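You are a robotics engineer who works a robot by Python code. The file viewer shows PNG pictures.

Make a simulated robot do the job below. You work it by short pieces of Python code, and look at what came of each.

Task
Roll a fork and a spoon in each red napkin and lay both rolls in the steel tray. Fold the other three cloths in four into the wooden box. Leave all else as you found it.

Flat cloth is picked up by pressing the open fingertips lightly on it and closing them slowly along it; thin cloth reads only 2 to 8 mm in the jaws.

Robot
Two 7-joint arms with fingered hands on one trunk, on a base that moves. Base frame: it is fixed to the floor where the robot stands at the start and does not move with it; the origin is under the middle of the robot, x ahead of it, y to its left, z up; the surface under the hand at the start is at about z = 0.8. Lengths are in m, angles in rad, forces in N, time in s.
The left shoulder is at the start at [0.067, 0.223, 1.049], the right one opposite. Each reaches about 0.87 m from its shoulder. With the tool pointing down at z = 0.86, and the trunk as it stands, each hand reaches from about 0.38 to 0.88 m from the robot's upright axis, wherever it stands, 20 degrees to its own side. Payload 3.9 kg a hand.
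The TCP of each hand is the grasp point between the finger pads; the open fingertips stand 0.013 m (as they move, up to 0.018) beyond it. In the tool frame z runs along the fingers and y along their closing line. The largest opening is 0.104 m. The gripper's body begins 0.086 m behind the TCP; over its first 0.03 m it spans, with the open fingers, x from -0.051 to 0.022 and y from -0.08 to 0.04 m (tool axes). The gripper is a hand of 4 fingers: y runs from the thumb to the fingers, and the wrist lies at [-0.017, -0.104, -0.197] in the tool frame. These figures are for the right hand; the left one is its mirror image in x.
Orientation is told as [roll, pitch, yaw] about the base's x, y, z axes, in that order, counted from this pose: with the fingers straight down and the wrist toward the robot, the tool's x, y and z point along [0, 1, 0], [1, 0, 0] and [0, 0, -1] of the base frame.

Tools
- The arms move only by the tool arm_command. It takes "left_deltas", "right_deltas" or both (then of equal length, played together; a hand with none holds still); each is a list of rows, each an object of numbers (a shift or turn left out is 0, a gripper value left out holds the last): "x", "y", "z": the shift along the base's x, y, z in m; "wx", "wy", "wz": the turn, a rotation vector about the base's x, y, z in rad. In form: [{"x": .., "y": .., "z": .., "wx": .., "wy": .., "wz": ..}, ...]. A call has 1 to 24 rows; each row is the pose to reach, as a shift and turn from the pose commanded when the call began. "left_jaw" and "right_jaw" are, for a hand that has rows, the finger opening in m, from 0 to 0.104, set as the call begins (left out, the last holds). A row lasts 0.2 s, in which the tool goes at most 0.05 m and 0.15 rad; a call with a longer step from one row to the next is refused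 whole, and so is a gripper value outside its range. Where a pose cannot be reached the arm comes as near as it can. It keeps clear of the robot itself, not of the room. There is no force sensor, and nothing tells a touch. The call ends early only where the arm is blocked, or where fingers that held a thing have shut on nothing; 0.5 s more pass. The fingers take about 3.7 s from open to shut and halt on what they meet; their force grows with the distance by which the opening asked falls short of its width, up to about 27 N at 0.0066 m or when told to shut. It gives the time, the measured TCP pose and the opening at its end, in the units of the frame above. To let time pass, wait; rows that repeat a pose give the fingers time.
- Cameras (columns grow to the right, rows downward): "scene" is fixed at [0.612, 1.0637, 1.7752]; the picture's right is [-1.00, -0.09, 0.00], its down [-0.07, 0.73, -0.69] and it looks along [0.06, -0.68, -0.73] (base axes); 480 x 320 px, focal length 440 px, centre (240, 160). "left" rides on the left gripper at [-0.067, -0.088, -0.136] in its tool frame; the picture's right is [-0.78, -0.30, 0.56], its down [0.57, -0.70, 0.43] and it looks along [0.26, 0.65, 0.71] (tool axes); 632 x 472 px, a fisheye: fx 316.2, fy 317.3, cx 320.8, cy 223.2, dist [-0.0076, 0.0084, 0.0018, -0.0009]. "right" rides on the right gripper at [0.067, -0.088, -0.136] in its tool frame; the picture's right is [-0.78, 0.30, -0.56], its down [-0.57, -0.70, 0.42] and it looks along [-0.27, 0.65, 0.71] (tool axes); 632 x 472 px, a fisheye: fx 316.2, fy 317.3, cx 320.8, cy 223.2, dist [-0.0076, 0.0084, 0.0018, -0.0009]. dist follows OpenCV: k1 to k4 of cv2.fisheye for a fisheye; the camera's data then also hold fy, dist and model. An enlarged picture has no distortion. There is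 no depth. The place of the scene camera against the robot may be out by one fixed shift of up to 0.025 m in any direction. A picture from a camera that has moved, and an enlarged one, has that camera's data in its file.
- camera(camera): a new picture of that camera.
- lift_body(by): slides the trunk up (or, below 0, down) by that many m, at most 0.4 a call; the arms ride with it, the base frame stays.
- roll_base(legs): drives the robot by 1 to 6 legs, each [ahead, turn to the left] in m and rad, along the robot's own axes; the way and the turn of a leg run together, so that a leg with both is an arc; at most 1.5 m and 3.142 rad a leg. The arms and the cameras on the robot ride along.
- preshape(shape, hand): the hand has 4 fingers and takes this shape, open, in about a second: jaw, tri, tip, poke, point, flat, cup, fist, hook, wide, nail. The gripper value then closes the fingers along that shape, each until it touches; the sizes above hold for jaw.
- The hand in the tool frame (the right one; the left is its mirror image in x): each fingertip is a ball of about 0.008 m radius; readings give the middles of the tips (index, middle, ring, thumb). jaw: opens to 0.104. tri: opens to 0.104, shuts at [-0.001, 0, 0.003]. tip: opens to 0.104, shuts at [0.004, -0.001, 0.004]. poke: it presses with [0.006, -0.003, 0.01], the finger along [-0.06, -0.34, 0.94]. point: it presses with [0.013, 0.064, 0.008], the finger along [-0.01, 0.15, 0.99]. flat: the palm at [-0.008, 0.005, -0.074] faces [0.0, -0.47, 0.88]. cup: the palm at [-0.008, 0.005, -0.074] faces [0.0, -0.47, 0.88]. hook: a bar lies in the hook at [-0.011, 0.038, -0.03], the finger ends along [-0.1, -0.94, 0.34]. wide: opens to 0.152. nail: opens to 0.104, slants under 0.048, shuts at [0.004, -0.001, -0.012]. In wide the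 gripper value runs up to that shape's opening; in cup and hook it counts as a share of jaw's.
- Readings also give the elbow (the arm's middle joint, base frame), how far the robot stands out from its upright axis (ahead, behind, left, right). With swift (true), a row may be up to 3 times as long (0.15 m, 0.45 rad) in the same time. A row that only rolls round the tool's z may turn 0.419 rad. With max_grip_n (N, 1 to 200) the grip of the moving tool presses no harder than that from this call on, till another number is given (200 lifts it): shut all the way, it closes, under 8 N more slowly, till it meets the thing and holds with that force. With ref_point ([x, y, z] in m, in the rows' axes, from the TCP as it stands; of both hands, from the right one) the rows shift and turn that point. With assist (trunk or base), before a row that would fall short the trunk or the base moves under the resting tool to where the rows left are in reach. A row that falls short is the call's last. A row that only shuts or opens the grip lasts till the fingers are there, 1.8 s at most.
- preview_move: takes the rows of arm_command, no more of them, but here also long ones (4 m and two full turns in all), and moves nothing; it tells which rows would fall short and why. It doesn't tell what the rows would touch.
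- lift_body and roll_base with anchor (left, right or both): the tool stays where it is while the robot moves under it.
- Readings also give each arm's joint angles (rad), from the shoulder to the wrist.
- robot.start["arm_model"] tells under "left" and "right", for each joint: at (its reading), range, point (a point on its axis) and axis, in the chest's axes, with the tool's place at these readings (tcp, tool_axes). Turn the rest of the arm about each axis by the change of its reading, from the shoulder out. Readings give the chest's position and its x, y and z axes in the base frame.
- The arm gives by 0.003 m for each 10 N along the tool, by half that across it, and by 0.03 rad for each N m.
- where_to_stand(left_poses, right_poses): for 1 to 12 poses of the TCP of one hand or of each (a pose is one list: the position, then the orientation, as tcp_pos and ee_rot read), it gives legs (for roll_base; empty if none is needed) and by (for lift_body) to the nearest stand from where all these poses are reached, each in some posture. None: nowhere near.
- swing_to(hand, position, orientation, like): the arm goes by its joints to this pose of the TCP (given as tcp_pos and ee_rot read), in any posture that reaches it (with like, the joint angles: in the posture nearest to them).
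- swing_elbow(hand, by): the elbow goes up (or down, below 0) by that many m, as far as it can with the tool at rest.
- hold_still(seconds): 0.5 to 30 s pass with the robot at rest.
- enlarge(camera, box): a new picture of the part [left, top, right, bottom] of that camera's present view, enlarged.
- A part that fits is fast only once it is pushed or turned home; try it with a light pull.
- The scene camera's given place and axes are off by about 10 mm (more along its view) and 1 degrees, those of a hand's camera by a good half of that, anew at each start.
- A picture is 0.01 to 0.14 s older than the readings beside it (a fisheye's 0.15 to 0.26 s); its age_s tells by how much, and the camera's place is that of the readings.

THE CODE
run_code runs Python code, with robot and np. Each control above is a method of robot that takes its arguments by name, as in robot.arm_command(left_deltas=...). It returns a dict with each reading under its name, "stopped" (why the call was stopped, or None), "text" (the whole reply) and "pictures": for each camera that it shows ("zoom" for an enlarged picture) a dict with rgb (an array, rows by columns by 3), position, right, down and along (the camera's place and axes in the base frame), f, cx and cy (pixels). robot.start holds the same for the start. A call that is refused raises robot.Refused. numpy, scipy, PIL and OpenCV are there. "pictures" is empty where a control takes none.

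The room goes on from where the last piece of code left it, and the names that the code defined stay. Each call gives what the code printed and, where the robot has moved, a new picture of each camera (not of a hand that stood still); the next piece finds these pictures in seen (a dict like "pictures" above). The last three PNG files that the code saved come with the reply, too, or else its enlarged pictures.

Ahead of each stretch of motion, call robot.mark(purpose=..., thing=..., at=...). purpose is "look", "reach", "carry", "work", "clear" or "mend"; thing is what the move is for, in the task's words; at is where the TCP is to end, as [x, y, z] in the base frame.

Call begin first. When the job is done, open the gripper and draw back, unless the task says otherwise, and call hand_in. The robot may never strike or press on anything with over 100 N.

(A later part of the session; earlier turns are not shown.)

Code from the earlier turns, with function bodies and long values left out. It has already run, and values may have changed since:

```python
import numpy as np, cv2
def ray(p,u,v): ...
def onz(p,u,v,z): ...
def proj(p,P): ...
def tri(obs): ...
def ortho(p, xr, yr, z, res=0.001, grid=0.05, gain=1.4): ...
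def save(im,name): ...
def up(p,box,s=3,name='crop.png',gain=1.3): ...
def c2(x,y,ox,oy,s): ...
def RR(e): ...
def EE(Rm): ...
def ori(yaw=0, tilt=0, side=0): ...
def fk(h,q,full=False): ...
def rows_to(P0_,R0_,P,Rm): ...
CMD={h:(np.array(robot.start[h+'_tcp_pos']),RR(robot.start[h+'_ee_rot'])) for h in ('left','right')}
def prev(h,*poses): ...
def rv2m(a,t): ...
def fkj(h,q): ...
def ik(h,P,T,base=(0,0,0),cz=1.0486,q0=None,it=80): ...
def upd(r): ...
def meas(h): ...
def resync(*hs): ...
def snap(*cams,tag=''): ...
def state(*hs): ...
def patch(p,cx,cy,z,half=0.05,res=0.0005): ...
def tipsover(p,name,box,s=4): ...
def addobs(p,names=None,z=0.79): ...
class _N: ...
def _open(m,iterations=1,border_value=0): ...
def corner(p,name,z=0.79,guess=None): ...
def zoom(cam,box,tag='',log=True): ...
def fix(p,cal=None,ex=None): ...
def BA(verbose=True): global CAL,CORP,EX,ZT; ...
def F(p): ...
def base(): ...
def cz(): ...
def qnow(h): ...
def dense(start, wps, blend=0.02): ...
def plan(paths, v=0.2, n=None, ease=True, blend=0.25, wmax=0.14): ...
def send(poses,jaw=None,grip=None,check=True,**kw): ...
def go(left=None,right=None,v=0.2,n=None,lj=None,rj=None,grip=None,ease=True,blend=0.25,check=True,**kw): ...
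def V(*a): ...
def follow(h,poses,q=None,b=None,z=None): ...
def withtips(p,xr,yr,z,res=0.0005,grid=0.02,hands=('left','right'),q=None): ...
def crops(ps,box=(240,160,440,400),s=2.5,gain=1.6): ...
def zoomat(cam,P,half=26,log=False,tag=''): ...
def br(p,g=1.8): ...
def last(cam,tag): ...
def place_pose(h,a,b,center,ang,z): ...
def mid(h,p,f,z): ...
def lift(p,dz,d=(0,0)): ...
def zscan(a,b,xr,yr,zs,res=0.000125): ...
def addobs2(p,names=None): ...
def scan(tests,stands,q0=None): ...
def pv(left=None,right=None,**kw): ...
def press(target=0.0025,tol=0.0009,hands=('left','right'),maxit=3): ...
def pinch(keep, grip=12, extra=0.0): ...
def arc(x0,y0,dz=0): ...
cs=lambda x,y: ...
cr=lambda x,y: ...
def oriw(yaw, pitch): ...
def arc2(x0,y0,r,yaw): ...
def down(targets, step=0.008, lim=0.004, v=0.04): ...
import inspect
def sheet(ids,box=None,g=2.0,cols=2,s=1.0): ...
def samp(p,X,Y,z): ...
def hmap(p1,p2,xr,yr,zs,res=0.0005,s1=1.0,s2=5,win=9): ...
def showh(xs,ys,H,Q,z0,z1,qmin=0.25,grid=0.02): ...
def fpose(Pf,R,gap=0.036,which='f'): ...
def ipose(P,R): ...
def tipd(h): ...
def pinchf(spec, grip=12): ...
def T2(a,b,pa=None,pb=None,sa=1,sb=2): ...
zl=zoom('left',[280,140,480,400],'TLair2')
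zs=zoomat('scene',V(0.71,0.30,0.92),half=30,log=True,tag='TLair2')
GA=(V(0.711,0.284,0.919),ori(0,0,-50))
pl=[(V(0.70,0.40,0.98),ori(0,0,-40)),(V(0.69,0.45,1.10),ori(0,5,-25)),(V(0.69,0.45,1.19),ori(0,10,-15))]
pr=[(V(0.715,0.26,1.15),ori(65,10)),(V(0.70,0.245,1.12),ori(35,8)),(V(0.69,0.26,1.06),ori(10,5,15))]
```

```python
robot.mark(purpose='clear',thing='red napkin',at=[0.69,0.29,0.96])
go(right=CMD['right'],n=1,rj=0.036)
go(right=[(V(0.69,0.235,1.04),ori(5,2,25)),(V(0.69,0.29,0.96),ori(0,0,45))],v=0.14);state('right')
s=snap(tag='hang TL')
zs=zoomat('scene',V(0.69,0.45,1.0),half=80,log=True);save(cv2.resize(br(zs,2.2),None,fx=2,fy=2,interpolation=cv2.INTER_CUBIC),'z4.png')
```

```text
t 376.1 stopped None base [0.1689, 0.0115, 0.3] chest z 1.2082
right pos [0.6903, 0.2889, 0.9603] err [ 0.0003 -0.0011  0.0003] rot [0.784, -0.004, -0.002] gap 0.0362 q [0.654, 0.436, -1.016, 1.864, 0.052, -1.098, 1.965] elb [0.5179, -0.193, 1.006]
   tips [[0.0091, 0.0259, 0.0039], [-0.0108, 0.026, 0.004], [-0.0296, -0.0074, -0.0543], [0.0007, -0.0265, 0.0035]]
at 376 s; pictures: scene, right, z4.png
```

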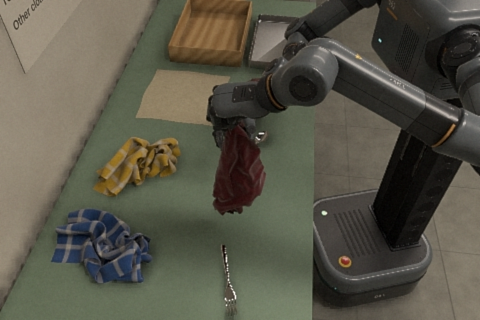

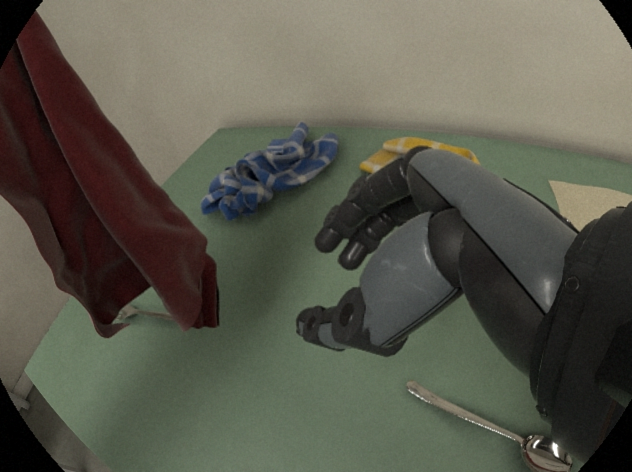

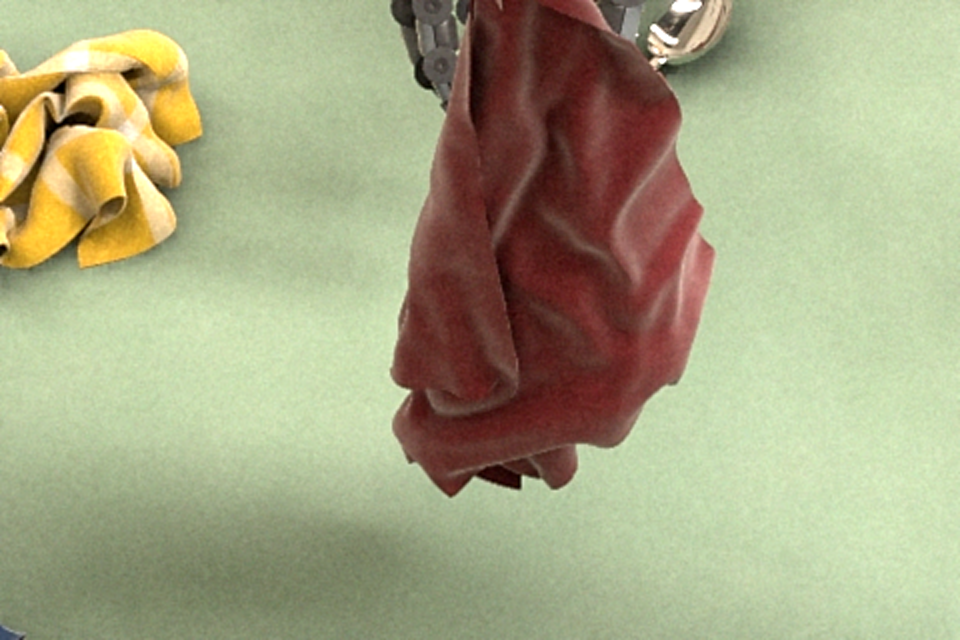

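```python
zr=zoom('right',[40,170,250,380],'TRair');zr2=zoom('right',[0,0,260,260],'TRair')
save(np.hstack([br(zr,3.2),br(zr2,3.2)]),'z.png')
zl=zoom('left',[250,240,560,472],'TRair');save(br(zl,2.6),'zl.png')
zs=zoomat('scene',V(0.69,0.45,0.96),half=45,log=True);save(cv2.resize(br(zs,2.4),None,fx=2,fy=2,interpolation=cv2.INTER_CUBIC),'z4.png')
```

```text
at 379 s; pictures: z.png, zl.png, z4.png
```

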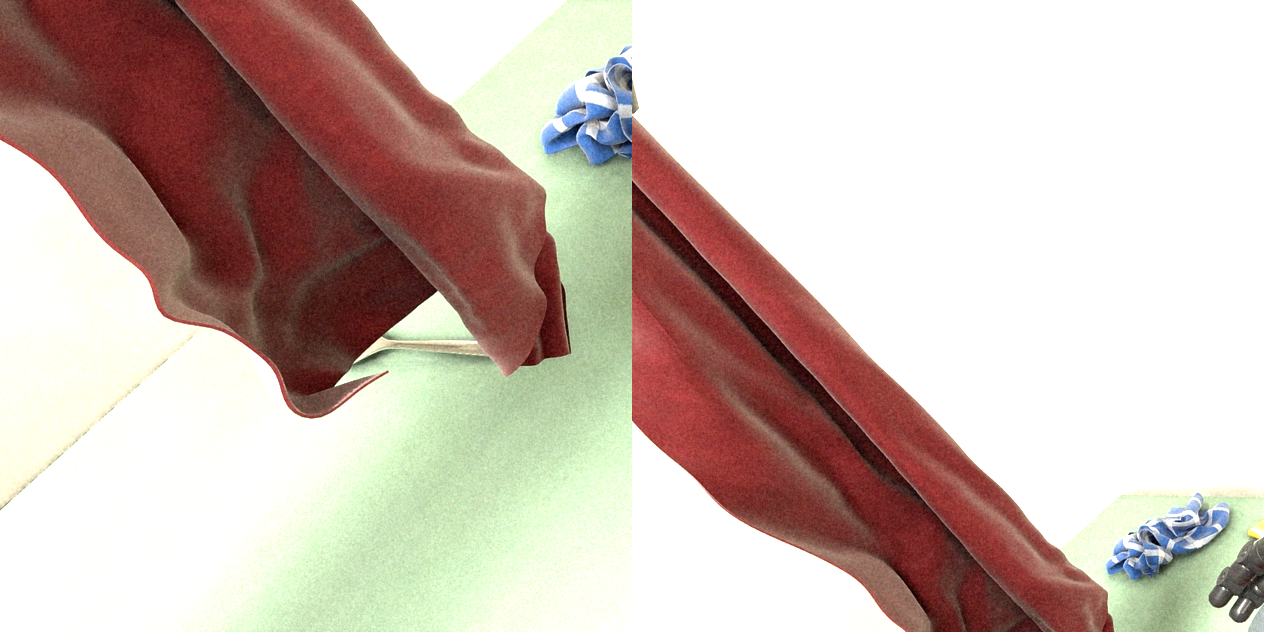

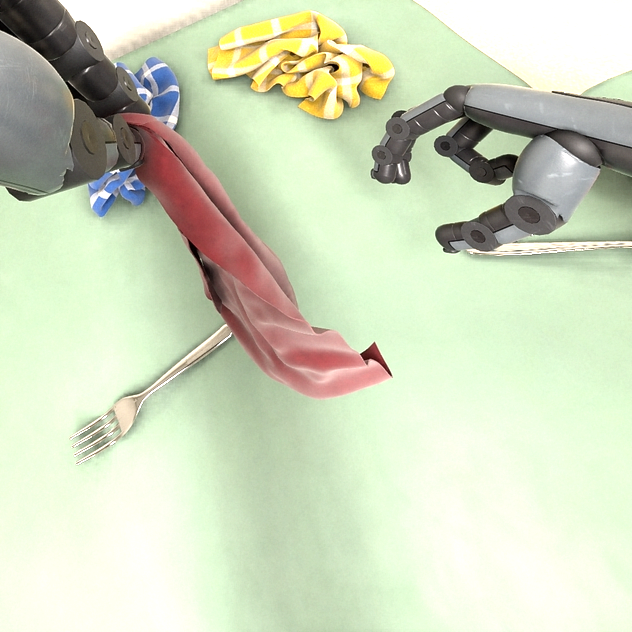

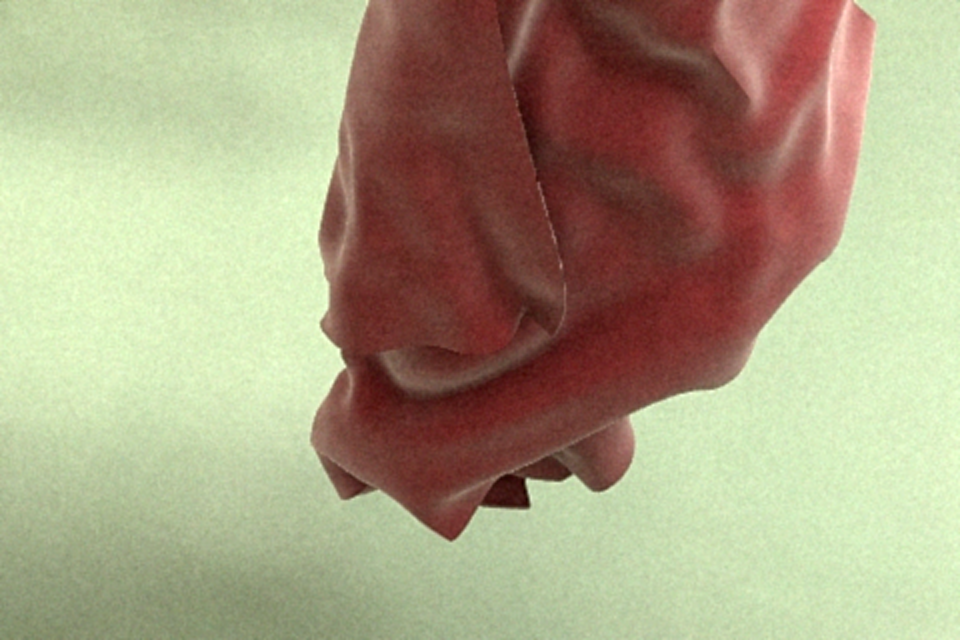

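```python
def TT(*obs):
    X,e=tri([(fix(p),u,v) for p,u,v in obs]);return np.round(X,4),e
print('FR?',TT((zr,570,355),(zs,528/2,507/2)))
print('fold',TT((zr,510,375),(zs,600/2,490/2)))
print('FL a',TT((zr,388,372),(zl,376,342)));print('FL b',TT((zr,388,372),(zl,392,376)));print('FL c',TT((zr,300,415),(zl,392,376)))
L=CMD['left'][0]
for nm,p,uv in [('TR?',zs,(555/2,335/2)),('low',zs,(452/2,540/2)),('l2',zs,(345/2,498/2))]:
    for y in (0.42,0.45,0.48):
        o,d=ray(fix(p),*uv);X=o+d*(y-o[1])/d[1];print(nm,np.round(X,3),'dist',round(np.linalg.norm(X-L),3),np.round(proj(fix(zr),X)),np.round(proj(fix(zl),X)))
z1=zoom('right',[150,215,250,345],'b');save(br(z1,3.4),'z.png')
```

```text
FR? (array([0.6844, 0.4173, 0.8503]), [0.001, 0.001])
fold (array([0.6636, 0.4275, 0.8721]), [0.0021, 0.0021])
FL a (array([0.626 , 0.3806, 0.9775]), [0.0014, 0.0014])
FL b (array([0.6183, 0.3822, 0.9761]), [0.0065, 0.0065])
FL c (array([0.609 , 0.3845, 0.9881]), [0.0019, 0.0019])
TR? [0.677 0.42  0.92 ] dist 0.272 [492. 299.] [282. 303.]
TR? [0.674 0.45  0.959] dist 0.232 [383. 241.] [241. 310.]
TR? [0.671 0.48  0.998] dist 0.195 [255. 173.] [193. 318.]
low [0.701 0.42  0.838] dist 0.353 [589. 338.] [277. 296.]
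low [0.698 0.45  0.881] dist 0.31 [509. 295.] [244. 302.]
low [0.694 0.48  0.923] dist 0.269 [416. 245.] [205. 308.]
l2 [0.727 0.42  0.852] dist 0.341 [601. 288.] [262. 265.]
l2 [0.722 0.45  0.894] dist 0.298 [523. 245.] [229. 270.]
l2 [0.717 0.48  0.936] dist 0.257 [432. 195.] [191. 275.]
at 379 s; pictures: z.png
```

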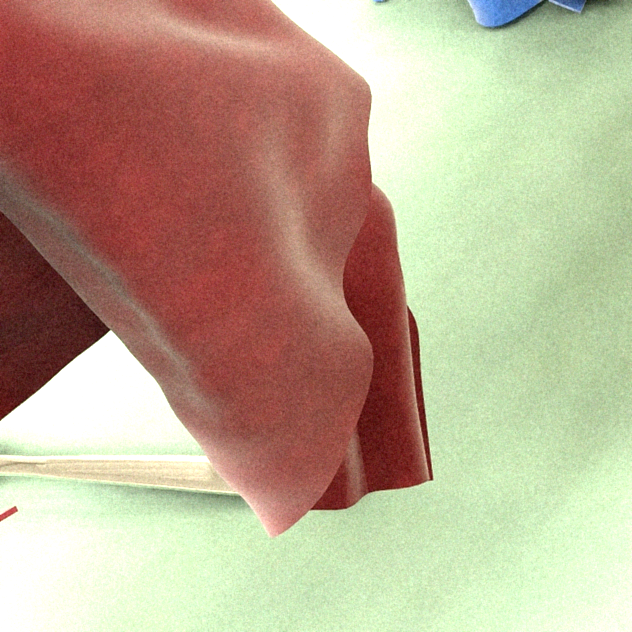

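```python
zl2=zoomat('left',V(0.62,0.39,0.985),half=30,log=True);zr2=zoomat('right',V(0.62,0.39,0.985),half=55,log=True)
a=br(zl2,2.6);b=br(zr2,3.2)
for im,p in((a,zl2),(b,zr2)):
    for d,c in((V(0.01,0,0),(255,255,0)),(V(0,0.01,0),(0,255,255)),(V(0,0,0.01),(0,0,255))):
        X=V(0.626,0.3806,0.9775);u=proj(fix(p),X).astype(int);w=proj(fix(p),X+d).astype(int);cv2.line(im,tuple(map(int,u)),tuple(map(int,w)),c,1)
save(np.hstack([a,b]),'z.png');print(fix(zl2)['position'],fix(zr2)['position'])
```

```text
[0.5869 0.4253 1.3168] [0.5967 0.2374 1.1077]
at 379 s; pictures: z.png
```

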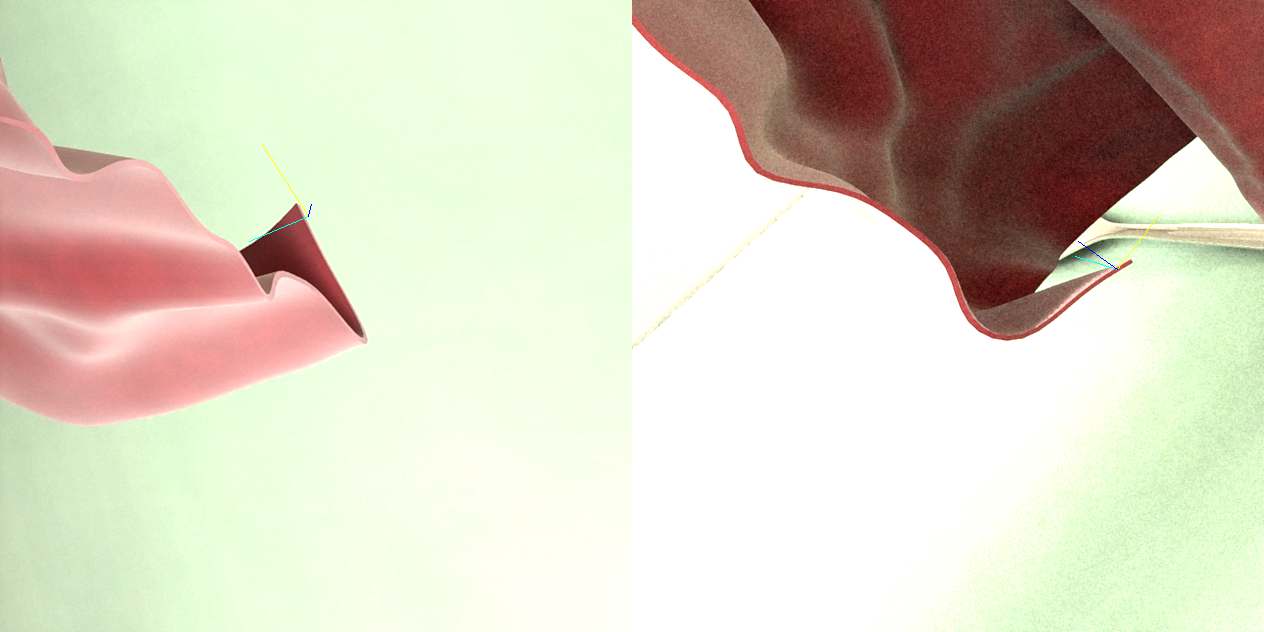

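```python
print(TT((zl2,366,342),(zr2,1000-632,339)),TT((zl2,283,272),(zr2,950-632,265)),TT((zl2,145,162),(zr2,757-632,170)),TT((zl2,297,204),(zr2,1132-632,262)))
GB=(V(0.612,0.395,1.000),ori(0,0,50))
follow('right',[(V(0.615,0.34,1.005),GB[1]),GB])
robot.mark(purpose='reach',thing='second corner of the red napkin',at=[0.612,0.395,1.0])
go(right=[(V(0.625,0.325,1.0),GB[1]),(V(0.613,0.362,1.002),GB[1])],v=[0.15,0.1],rj=0.034)
s=snap('right',tag='FL approach')
zl3=zoomat('left',V(0.62,0.38,0.995),half=45,log=True);zr3=zoom('right',[200,170,400,390])
save(np.hstack([br(zl3,2.2),br(zr3,3.0)]),'z.png')
```

```text
(array([0.6106, 0.3843, 0.9841]), [0.0, 0.0]) (array([0.6178, 0.3907, 0.9951]), [0.0018, 0.0018]) (array([0.6242, 0.4025, 1.0205]), [0.0087, 0.0087]) (array([0.6281, 0.3809, 0.9757]), [0.0, 0.0])
right [0.615 0.34  1.005] e0.000 m0.52 [ 0.52  0.11 -0.97  1.88 -0.17 -1.23  1.87] elb [ 0.46 -0.13  0.96]
right [0.612 0.395 1.   ] e0.000 m0.42 [ 0.65  0.02 -1.02  1.68 -0.17 -1.2   1.98] elb [ 0.47 -0.09  0.99]
at 381 s; pictures: scene, right, z.png
```

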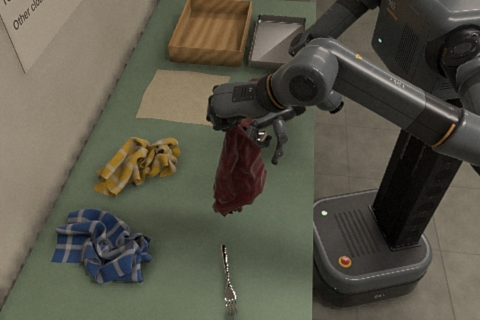

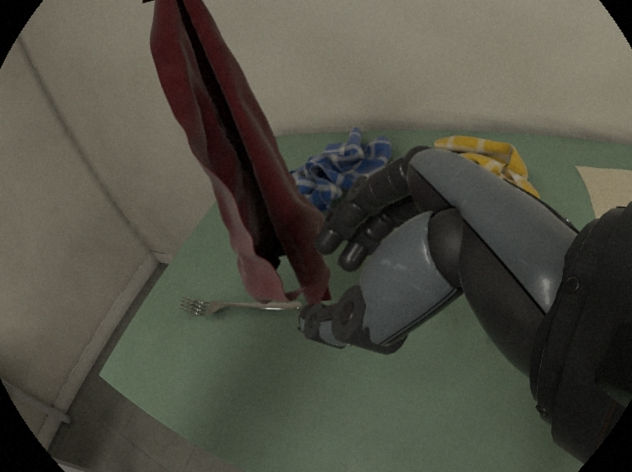

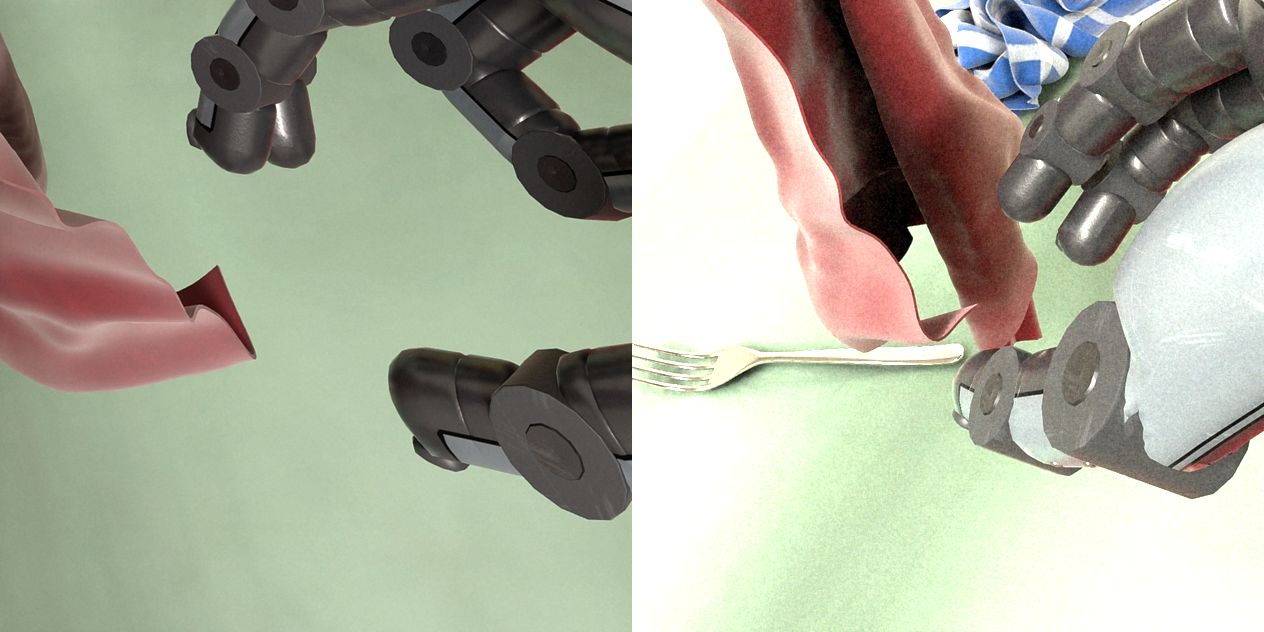

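```python
GB=(V(0.617,0.403,0.998),ori(0,0,50))
go(right=GB,v=0.08)
go(right=GB,n=1,rj=0,grip=20)
print(tipd('right'));state('right')
s=snap('right',tag='FL pinched')
zl3=zoomat('left',V(0.62,0.40,0.995),half=45,log=True);zr3=zoom('right',[200,170,400,390])
save(np.hstack([br(zl3,2.2),br(zr3,3.0)]),'z.png')
```

```text
(np.float64(0.013), np.float64(0.01))
t 384.3 stopped None base [0.1689, 0.0115, 0.3] chest z 1.2084
right pos [0.6167, 0.4018, 0.9974] err [-0.0003 -0.0012 -0.0006] rot [0.873, -0.003, -0.003] gap 0.0 q [0.824, 0.143, -1.145, 1.679, -0.059, -1.19, 2.175] elb [0.5171, -0.095, 1.02]
   tips [[0.0073, 0.0048, 0.0053], [-0.0112, 0.0018, 0.0053], [-0.0296, -0.0074, -0.0543], [-0.0007, -0.0082, 0.004]]
at 384 s; pictures: scene, right, z.png
```

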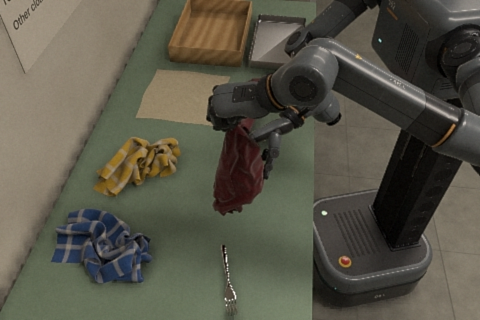

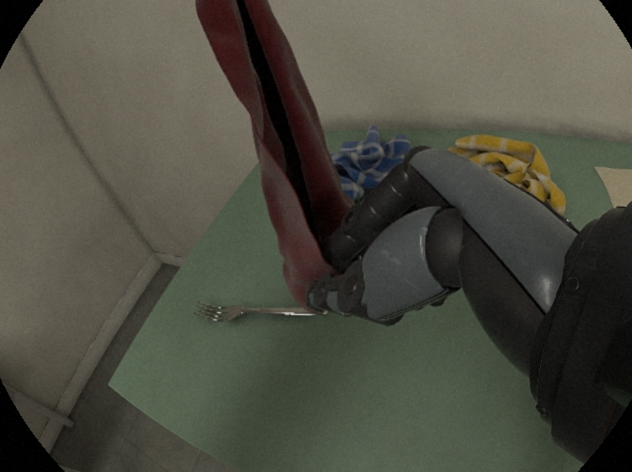

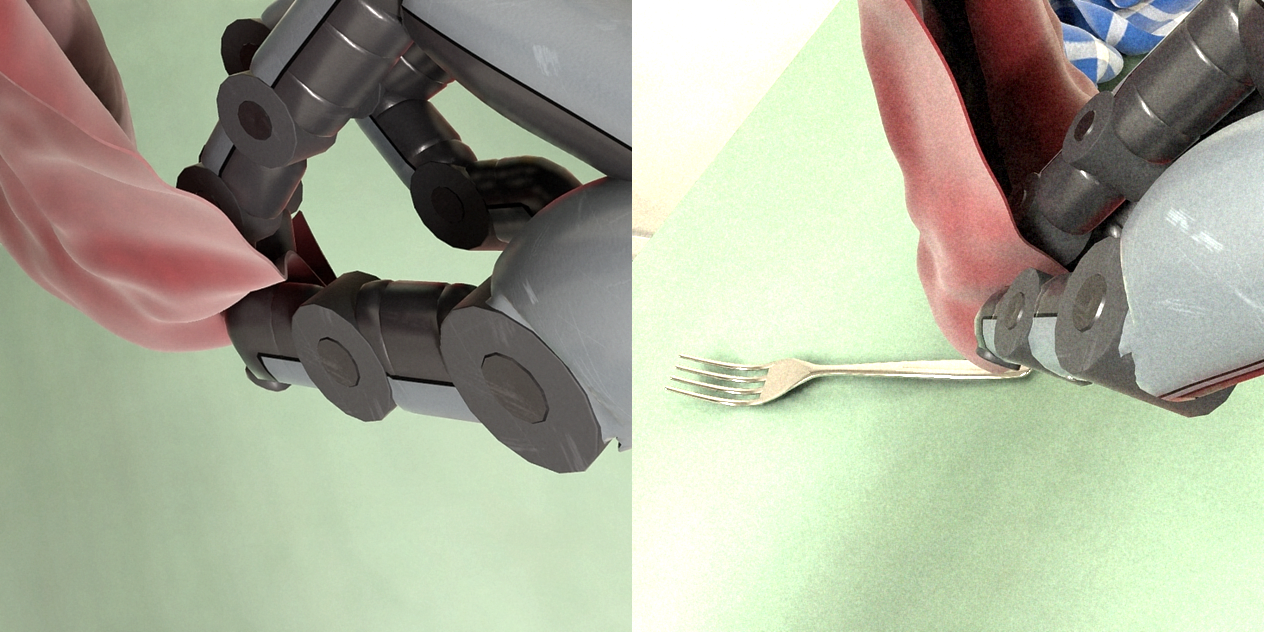

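```python
pl=[(V(0.66,0.48,1.17),ori(0,10,-15)),(V(0.62,0.492,1.13),ori(5,5,-15))]
pr=[(V(0.615,0.31,1.06),ori(0,0,35)),(V(0.62,0.275,1.13),ori(-5,5,20))]
for a,b in zip(pl,pr): print(np.linalg.norm(a[0]-b[0]))
follow('left',pl+[(V(0.52,0.492,1.08),ori(5,-10,-15))]);follow('right',pr+[(V(0.52,0.275,1.08),ori(-5,-10,15))])
robot.mark(purpose='work',thing='red napkin, held open',at=[0.62,0.275,1.13])
go(left=pl,right=pr,v=0.13);state();print(tipd('left'),tipd('right'))
s=snap(tag='open A')
```

```text
0.20742468512691534
0.21699999999999997
left [0.66 0.48 1.17] e0.000 m0.64 [ 0.7   1.53 -0.34  1.87  1.73 -1.01  0.31] elb [0.19 0.54 1.23]
left [0.62  0.492 1.13 ] e0.000 m0.54 [ 0.4   1.6  -0.13  1.98  1.7  -1.01  0.4 ] elb [0.15 0.54 1.23]
left [0.52  0.492 1.08 ] e0.000 m0.42 [-0.14  1.58  0.36  2.09  1.77 -1.24  0.38] elb [0.1  0.53 1.22]
right [0.615 0.31  1.06 ] e0.000 m0.39 [ 0.91  0.28 -1.01  2.01  0.23 -1.62  1.93] elb [ 0.55 -0.12  1.05]
right [0.62  0.275 1.13 ] e0.000 m0.38 [ 1.72  0.63 -1.36  2.08  0.98 -1.63  2.31] elb [ 0.6  -0.13  1.3 ]
right [0.52  0.275 1.08 ] e0.000 m0.36 [ 1.92  0.57 -1.46  2.15  1.36 -1.46  2.51] elb [ 0.58 -0.1   1.35]
t 386.9 stopped None base [0.1689, 0.0115, 0.3] chest z 1.2068
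left pos [0.6196, 0.4912, 1.1302] err [-0.0004 -0.0008  0.0002] rot [-0.265, -0.089, 0.085] gap 0.0 q [0.698, 1.801, -0.531, 2.002, 1.874, -0.829, 0.36] elb [0.1419, 0.528, 1.2868]
   tips [[-0.0064, 0.0025, 0.0045], [0.0112, 0.002, 0.0037], [0.0295, -0.0049, -0.0647], [0.0025, -0.0078, 0.0049]]
right pos [0.6202, 0.2739, 1.1297] err [ 0.0002 -0.0011 -0.0003] rot [0.349, -0.088, -0.087] gap 0.0 q [1.189, 0.284, -0.948, 2.0, 0.452, -2.009, 1.892] elb [0.581, -0.0879, 1.1231]
   tips [[0.0065, 0.0041, 0.0042], [-0.0109, -0.001, 0.0034], [-0.0302, -0.0048, -0.065], [0.0001, -0.0075, 0.0044]]
(np.float64(0.0103), np.float64(0.0098)) (np.float64(0.0116), np.float64(0.0065))
at 387 s; pictures: scene, right, left
```

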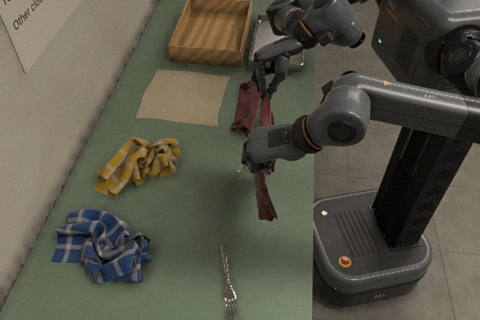

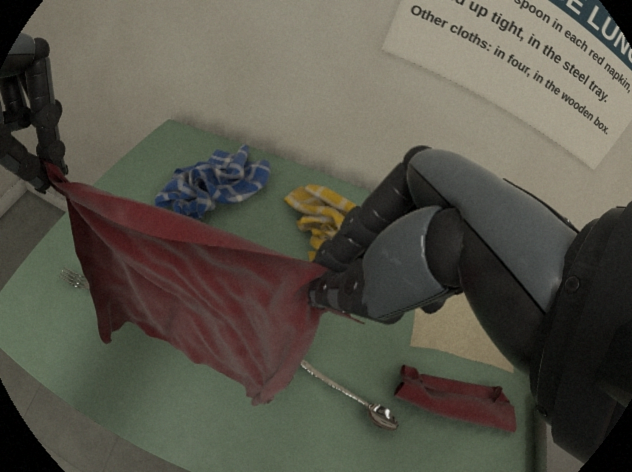

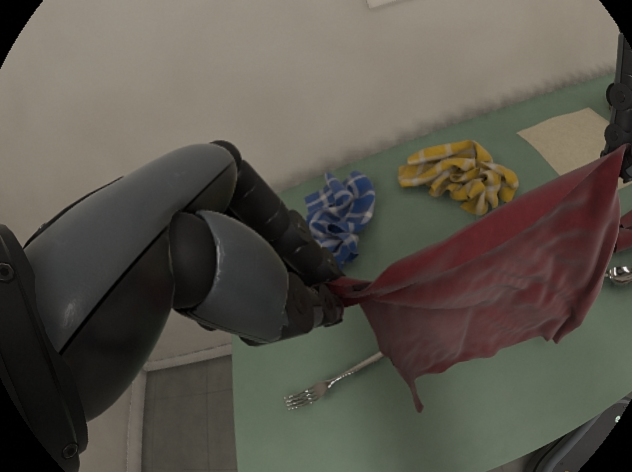

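```python
def pair(x,z,t,yl=0.486,yr=0.266,sl=-15,sr=10,yw=5): return (V(x,yl,z),ori(yw,t,sl)),(V(x,yr,z),ori(-yw,t,sr))
W=[pair(0.79,1.11,10),pair(0.795,1.07,12),pair(0.76,1.025,12),pair(0.56,0.84,15),pair(0.53,0.818,18)]
follow('left',[w[0] for w in W]);follow('right',[w[1] for w in W])
pv(left=[w[0] for w in W],right=[w[1] for w in W],v=0.12)
```

```text
left [0.79  0.486 1.11 ] e0.000 m1.02 [ 1.03  1.12 -0.68  1.46  1.42 -0.98  0.33] elb [0.31 0.51 1.19]
left [0.795 0.486 1.07 ] e0.000 m1.04 [ 0.94  1.08 -0.67  1.47  1.36 -0.89  0.32] elb [0.3  0.51 1.17]
left [0.76  0.486 1.025] e0.000 m0.89 [ 0.76  1.16 -0.63  1.62  1.32 -0.8   0.36] elb [0.26 0.52 1.15]
left [0.56  0.486 0.84 ] e0.000 m0.53 [-0.12  1.43 -0.51  1.99  0.9  -0.14  0.59] elb [0.09 0.52 1.15]
left [0.53  0.486 0.818] e0.000 m0.54 [-0.29  1.37 -0.43  1.97  0.74 -0.03  0.63] elb [0.06 0.51 1.14]
right [0.79  0.266 1.11 ] e0.000 m0.47 [ 1.55  0.53 -1.29  1.57  0.78 -1.54  1.8 ] elb [ 0.61 -0.12  1.24]
right [0.795 0.266 1.07 ] e0.000 m0.53 [ 1.53  0.53 -1.39  1.58  0.72 -1.47  1.88] elb [ 0.61 -0.12  1.23]
right [0.76  0.266 1.025] e0.000 m0.48 [ 1.44  0.51 -1.42  1.67  0.62 -1.53  1.97] elb [ 0.61 -0.12  1.2 ]
right [0.56  0.266 0.84 ] e0.000 m0.28 [ 0.5   0.05 -1.34  1.61 -0.44 -1.72  1.83] elb [ 0.44 -0.11  0.95]
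right [0.53  0.266 0.818] e0.000 m0.28 [ 0.11 -0.12 -1.2   1.48 -0.92 -1.51  1.66] elb [ 0.32 -0.11  0.93]
26 every row is in reach
at 389 s; pictures: scene
```

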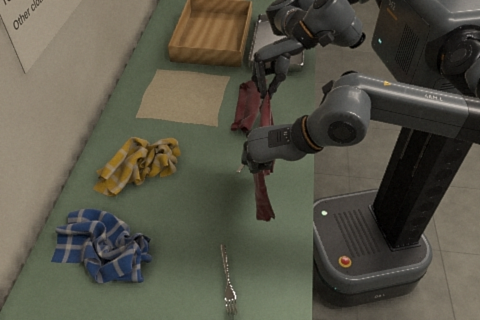

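```python
WL=[(V(0.79,0.486,1.11),ori(5,10,-15)),(V(0.80,0.486,1.075),ori(6,10,-12)),(V(0.77,0.486,1.03),ori(8,10,-10)),(V(0.57,0.486,0.845),ori(18,10,0)),(V(0.535,0.486,0.820),ori(20,10,0))]
WR=[(V(0.79,0.266,1.11),ori(-5,10,15)),(V(0.80,0.266,1.075),ori(-5,10,12)),(V(0.77,0.266,1.03),ori(-4,10,10)),(V(0.57,0.266,0.845),ori(0,12,0)),(V(0.535,0.266,0.821),ori(0,12,0))]
follow('left',WL);follow('right',WR)
robot.mark(purpose='work',thing='red napkin, spread flat',at=[0.535,0.266,0.821])
go(left=WL[:4],right=WR[:4],v=[0.16,0.08,0.1,0.12]);state();print(tipd('left'),tipd('right'))
s=snap(tag='laying A')
```

```text
left [0.79  0.486 1.11 ] e0.000 m1.02 [ 1.03  1.12 -0.68  1.46  1.42 -0.98  0.33] elb [0.31 0.51 1.19]
left [0.8   0.486 1.075] e0.000 m1.06 [ 1.    1.08 -0.73  1.45  1.31 -0.93  0.38] elb [0.31 0.51 1.18]
left [0.77  0.486 1.03 ] e0.000 m0.89 [ 0.86  1.16 -0.75  1.62  1.18 -0.84  0.52] elb [0.28 0.52 1.16]
left [0.57  0.486 0.845] e0.000 m0.44 [ 0.    1.37 -0.64  2.07  0.17 -0.65  1.29] elb [0.11 0.52 1.13]
left [0.535 0.486 0.82 ] e0.000 m0.44 [-0.15  1.36 -0.59  2.08  0.01 -0.62  1.39] elb [0.08 0.51 1.13]
right [0.79  0.266 1.11 ] e0.000 m0.48 [ 1.44  0.54 -1.2   1.63  0.67 -1.52  1.8 ] elb [ 0.61 -0.13  1.21]
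right [0.8   0.266 1.075] e0.000 m0.55 [ 1.49  0.54 -1.33  1.57  0.72 -1.46  1.84] elb [ 0.61 -0.13  1.22]
right [0.77  0.266 1.03 ] e0.000 m0.52 [ 1.44  0.52 -1.39  1.64  0.66 -1.49  1.92] elb [ 0.61 -0.13  1.2 ]
right [0.57  0.266 0.845] e0.000 m0.18 [ 1.02  0.15 -1.6   1.68  0.23 -1.83  2.07] elb [ 0.54 -0.08  1.05]
right [0.535 0.266 0.821] e0.000 m0.21 [ 0.52 -0.02 -1.37  1.54 -0.36 -1.8   1.71] elb [ 0.43 -0.09  0.96]
t 393.5 stopped None base [0.1689, 0.0115, 0.3] chest z 1.2077
left pos [0.5703, 0.4852, 0.845] err [ 0.0003 -0.0008  0.    ] rot [0.0, -0.173, 0.311] gap 0.0 q [0.038, 1.407, -0.691, 2.075, 0.145, -0.644, 1.34] elb [0.1147, 0.526, 1.1421]
   tips [[-0.0076, 0.0016, 0.0038], [0.0112, 0.002, 0.0037], [0.0295, -0.0049, -0.0647], [0.0027, -0.0081, 0.0035]]
right pos [0.5699, 0.265, 0.8448] err [-0.0001 -0.001  -0.0002] rot [0.001, -0.21, -0.001] gap 0.0 q [0.923, 0.147, -1.541, 1.67, 0.115, -1.845, 1.993] elb [0.5262, -0.086, 1.032]
   tips [[0.0065, 0.0041, 0.0042], [-0.0109, -0.001, 0.0034], [-0.0302, -0.0048, -0.065], [-0.0001, -0.0071, 0.0045]]
(np.float64(0.0097), np.float64(0.0101)) (np.float64(0.0112), np.float64(0.0061))
at 394 s; pictures: scene, right, left
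```

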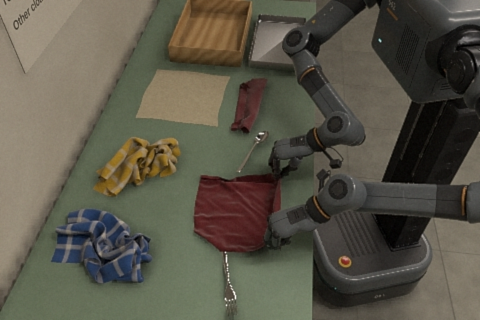

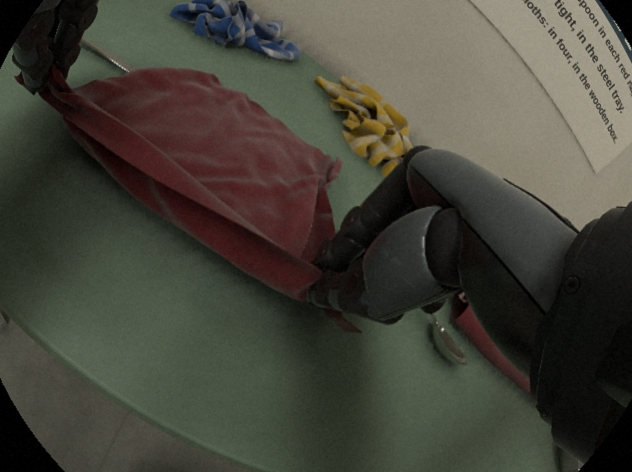

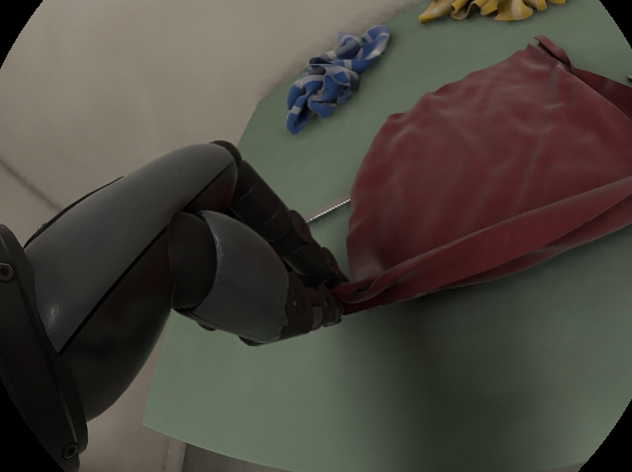

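```python
eL=(V(0.525,0.489,0.818),ori(20,10,0));eR=(V(0.525,0.264,0.819),ori(0,12,0))
go(left=eL,right=eR,v=0.07)
robot.mark(purpose='clear',thing='red napkin',at=[0.58,0.22,0.90])
go(left=eL,right=eR,n=1,lj=0.018,rj=0.018)
go(left=[lift(eL,0.03,(0,0.012)),(V(0.60,0.56,0.90),ori(10,0))],right=[lift(eR,0.03,(0,-0.012)),(V(0.60,0.20,0.90),ori(0,0))],v=[0.08,0.16]);state()
s=snap(tag='A spread')
a=ortho(fix(s['left']),(0.47,0.83),(0.18,0.56),0.80,res=0.0006,grid=0.02,gain=2.2);b=ortho(fix(s['right']),(0.47,0.83),(0.18,0.56),0.80,res=0.0006,grid=0.02,gain=2.5)
save(np.hstack([a,b]),'w.png')
```

```text
t 398.1 stopped None base [0.1688, 0.0115, 0.3] chest z 1.2082
left pos [0.5999, 0.5598, 0.9002] err [-0.0001 -0.0002  0.0002] rot [-0.002, -0.003, 0.171] gap 0.0186 q [0.471, 1.569, -0.853, 1.922, 1.056, -0.604, 0.639] elb [0.1602, 0.5398, 1.207]
   tips [[-0.0084, 0.017, 0.0029], [0.011, 0.0175, 0.004], [0.0298, -0.0069, -0.0543], [-0.0001, -0.0178, 0.0025]]
right pos [0.5999, 0.1992, 0.9002] err [-0.0001 -0.0008  0.0002] rot [-0.001, 0.0, 0.002] gap 0.0172 q [0.869, 0.407, -1.292, 1.99, 0.307, -1.88, 1.808] elb [0.5499, -0.1581, 1.043]
   tips [[0.0089, 0.0165, 0.0045], [-0.011, 0.0173, 0.0038], [-0.0298, -0.0076, -0.0538], [-0.0006, -0.0183, 0.0035]]
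at 398 s; pictures: scene, right, left, w.png
```

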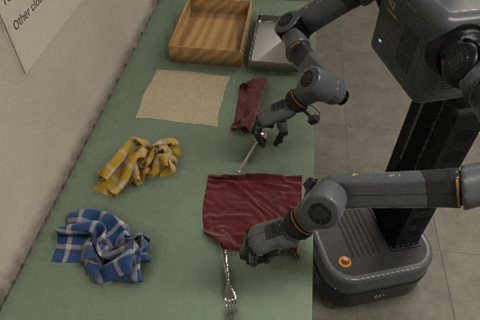

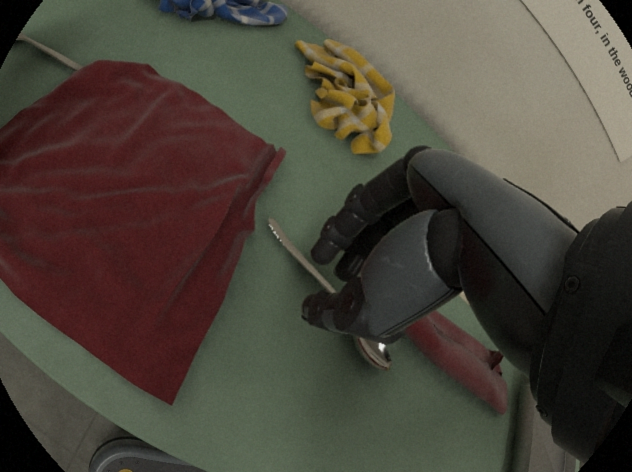

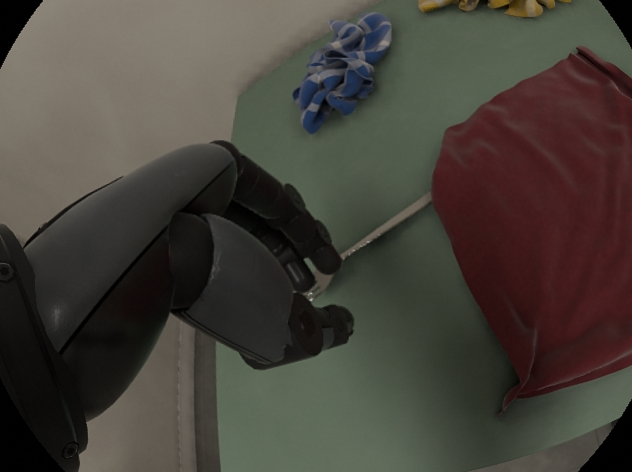

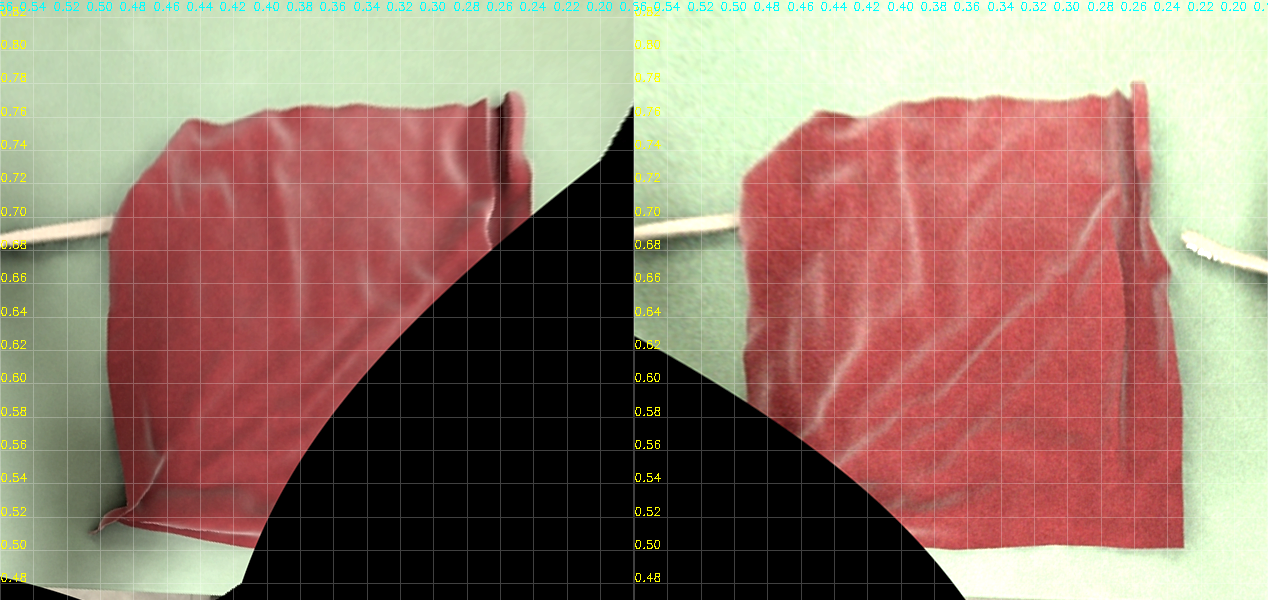

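```python
import linecache
ks=sorted([k for k in linecache.cache if k.startswith('code')],key=lambda k:int(k[4:]))
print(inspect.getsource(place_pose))
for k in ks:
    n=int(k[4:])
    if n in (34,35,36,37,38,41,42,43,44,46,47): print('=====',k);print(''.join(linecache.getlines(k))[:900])
save(sheet([113,114,120,121,125,126],g=1.9),'h1.png');save(sheet([131,132,133,134],g=1.9),'h2.png')
```

```text
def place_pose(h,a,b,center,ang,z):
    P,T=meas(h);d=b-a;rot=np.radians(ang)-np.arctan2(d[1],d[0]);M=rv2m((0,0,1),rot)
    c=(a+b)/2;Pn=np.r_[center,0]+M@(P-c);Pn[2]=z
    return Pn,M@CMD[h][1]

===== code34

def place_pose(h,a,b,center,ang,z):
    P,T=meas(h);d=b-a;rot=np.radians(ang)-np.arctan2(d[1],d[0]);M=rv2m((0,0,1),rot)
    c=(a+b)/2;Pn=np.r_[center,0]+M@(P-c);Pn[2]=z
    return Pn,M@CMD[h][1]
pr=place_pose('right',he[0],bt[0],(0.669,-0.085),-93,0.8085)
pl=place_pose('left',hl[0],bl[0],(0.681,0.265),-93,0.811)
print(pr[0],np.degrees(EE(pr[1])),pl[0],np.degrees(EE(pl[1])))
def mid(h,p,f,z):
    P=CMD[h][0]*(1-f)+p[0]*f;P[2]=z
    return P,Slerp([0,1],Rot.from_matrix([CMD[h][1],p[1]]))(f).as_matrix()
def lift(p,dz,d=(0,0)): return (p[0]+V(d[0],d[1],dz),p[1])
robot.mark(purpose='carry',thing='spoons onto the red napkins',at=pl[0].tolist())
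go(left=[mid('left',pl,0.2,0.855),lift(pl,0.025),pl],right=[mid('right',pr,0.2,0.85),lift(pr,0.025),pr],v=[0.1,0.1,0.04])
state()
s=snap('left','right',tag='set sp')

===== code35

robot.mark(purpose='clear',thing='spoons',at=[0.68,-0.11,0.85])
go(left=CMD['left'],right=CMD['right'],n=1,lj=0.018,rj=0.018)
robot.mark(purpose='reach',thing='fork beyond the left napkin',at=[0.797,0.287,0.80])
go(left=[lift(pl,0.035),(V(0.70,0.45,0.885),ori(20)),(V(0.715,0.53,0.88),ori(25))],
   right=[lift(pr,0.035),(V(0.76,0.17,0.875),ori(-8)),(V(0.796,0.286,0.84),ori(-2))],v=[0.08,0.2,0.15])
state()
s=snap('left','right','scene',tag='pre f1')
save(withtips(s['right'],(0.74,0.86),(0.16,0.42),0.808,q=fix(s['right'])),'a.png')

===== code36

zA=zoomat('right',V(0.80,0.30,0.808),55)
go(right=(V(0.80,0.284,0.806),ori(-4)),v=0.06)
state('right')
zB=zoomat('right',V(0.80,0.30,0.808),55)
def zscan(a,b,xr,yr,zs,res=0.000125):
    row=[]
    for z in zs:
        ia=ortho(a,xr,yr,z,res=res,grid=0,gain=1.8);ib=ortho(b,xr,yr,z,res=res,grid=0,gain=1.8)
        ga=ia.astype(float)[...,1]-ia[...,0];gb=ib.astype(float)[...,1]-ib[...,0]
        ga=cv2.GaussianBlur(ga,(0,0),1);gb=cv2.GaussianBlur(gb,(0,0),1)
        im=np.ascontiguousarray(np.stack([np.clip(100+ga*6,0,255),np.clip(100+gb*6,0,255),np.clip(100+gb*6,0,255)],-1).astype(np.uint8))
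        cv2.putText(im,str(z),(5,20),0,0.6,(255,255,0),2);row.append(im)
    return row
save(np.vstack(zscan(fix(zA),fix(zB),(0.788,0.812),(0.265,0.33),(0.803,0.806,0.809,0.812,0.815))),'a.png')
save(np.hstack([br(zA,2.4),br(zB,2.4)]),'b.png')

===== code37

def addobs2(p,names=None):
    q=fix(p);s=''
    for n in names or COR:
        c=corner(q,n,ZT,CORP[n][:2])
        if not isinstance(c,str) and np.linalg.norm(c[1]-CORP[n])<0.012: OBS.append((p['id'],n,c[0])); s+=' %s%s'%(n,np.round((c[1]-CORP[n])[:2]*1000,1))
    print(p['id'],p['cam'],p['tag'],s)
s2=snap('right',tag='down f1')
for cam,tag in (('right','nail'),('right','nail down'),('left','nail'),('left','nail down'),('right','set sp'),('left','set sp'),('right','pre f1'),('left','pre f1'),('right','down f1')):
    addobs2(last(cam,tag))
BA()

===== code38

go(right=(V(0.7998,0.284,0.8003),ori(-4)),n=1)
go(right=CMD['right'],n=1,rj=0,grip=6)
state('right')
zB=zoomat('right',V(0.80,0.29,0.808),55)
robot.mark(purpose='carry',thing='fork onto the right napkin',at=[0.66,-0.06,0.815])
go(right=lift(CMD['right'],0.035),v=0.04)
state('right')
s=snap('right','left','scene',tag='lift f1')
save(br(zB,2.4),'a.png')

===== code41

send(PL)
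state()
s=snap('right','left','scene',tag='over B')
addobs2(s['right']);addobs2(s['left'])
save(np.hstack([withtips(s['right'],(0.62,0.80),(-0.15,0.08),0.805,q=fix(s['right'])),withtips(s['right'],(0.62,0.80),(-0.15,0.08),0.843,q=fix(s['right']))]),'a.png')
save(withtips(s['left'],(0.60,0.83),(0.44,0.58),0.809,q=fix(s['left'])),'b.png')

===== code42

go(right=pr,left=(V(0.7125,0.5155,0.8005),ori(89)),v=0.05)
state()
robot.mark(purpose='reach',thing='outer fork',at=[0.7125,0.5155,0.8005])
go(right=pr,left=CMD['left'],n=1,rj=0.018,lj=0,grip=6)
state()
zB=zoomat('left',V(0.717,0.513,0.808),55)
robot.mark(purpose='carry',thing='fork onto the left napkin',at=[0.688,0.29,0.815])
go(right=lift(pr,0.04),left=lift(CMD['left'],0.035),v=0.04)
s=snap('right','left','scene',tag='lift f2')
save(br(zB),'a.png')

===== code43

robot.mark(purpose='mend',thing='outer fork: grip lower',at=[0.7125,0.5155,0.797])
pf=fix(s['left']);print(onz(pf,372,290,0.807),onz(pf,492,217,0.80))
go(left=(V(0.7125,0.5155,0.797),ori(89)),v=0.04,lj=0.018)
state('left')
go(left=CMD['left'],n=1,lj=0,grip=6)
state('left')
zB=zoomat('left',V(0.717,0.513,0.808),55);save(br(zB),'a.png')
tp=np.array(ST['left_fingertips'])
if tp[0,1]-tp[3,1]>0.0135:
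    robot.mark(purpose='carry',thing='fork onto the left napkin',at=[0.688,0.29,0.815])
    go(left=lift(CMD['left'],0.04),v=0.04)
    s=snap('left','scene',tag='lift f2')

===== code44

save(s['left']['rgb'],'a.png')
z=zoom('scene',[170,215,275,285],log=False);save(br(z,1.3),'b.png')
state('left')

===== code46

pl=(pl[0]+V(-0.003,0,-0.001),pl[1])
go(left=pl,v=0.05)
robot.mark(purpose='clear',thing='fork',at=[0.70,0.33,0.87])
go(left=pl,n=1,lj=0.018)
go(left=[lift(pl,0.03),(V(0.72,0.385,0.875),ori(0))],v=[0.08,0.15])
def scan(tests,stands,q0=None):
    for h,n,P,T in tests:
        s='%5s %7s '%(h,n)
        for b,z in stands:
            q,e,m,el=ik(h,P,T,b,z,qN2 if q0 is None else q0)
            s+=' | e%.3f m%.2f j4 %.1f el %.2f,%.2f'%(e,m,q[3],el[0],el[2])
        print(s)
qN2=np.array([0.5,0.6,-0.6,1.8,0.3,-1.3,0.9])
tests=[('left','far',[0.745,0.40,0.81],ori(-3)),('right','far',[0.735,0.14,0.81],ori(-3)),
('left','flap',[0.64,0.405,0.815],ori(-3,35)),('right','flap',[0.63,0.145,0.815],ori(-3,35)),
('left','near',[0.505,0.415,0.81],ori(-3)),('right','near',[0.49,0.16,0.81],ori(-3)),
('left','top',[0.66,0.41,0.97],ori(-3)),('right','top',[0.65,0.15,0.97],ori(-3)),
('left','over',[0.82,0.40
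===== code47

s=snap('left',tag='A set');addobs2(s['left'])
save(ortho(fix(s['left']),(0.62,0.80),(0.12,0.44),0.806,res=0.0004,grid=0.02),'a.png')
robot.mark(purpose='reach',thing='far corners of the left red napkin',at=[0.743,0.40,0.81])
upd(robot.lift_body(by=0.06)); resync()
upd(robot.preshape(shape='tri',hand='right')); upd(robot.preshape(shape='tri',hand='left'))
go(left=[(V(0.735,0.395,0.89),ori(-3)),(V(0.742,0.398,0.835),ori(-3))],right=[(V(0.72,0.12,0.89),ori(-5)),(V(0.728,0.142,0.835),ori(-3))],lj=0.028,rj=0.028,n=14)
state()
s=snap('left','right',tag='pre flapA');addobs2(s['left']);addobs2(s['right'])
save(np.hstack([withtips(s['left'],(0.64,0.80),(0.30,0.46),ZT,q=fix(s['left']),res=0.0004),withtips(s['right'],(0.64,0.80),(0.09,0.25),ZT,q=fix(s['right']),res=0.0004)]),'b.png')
at 398 s; pictures: h1.png, h2.png
```

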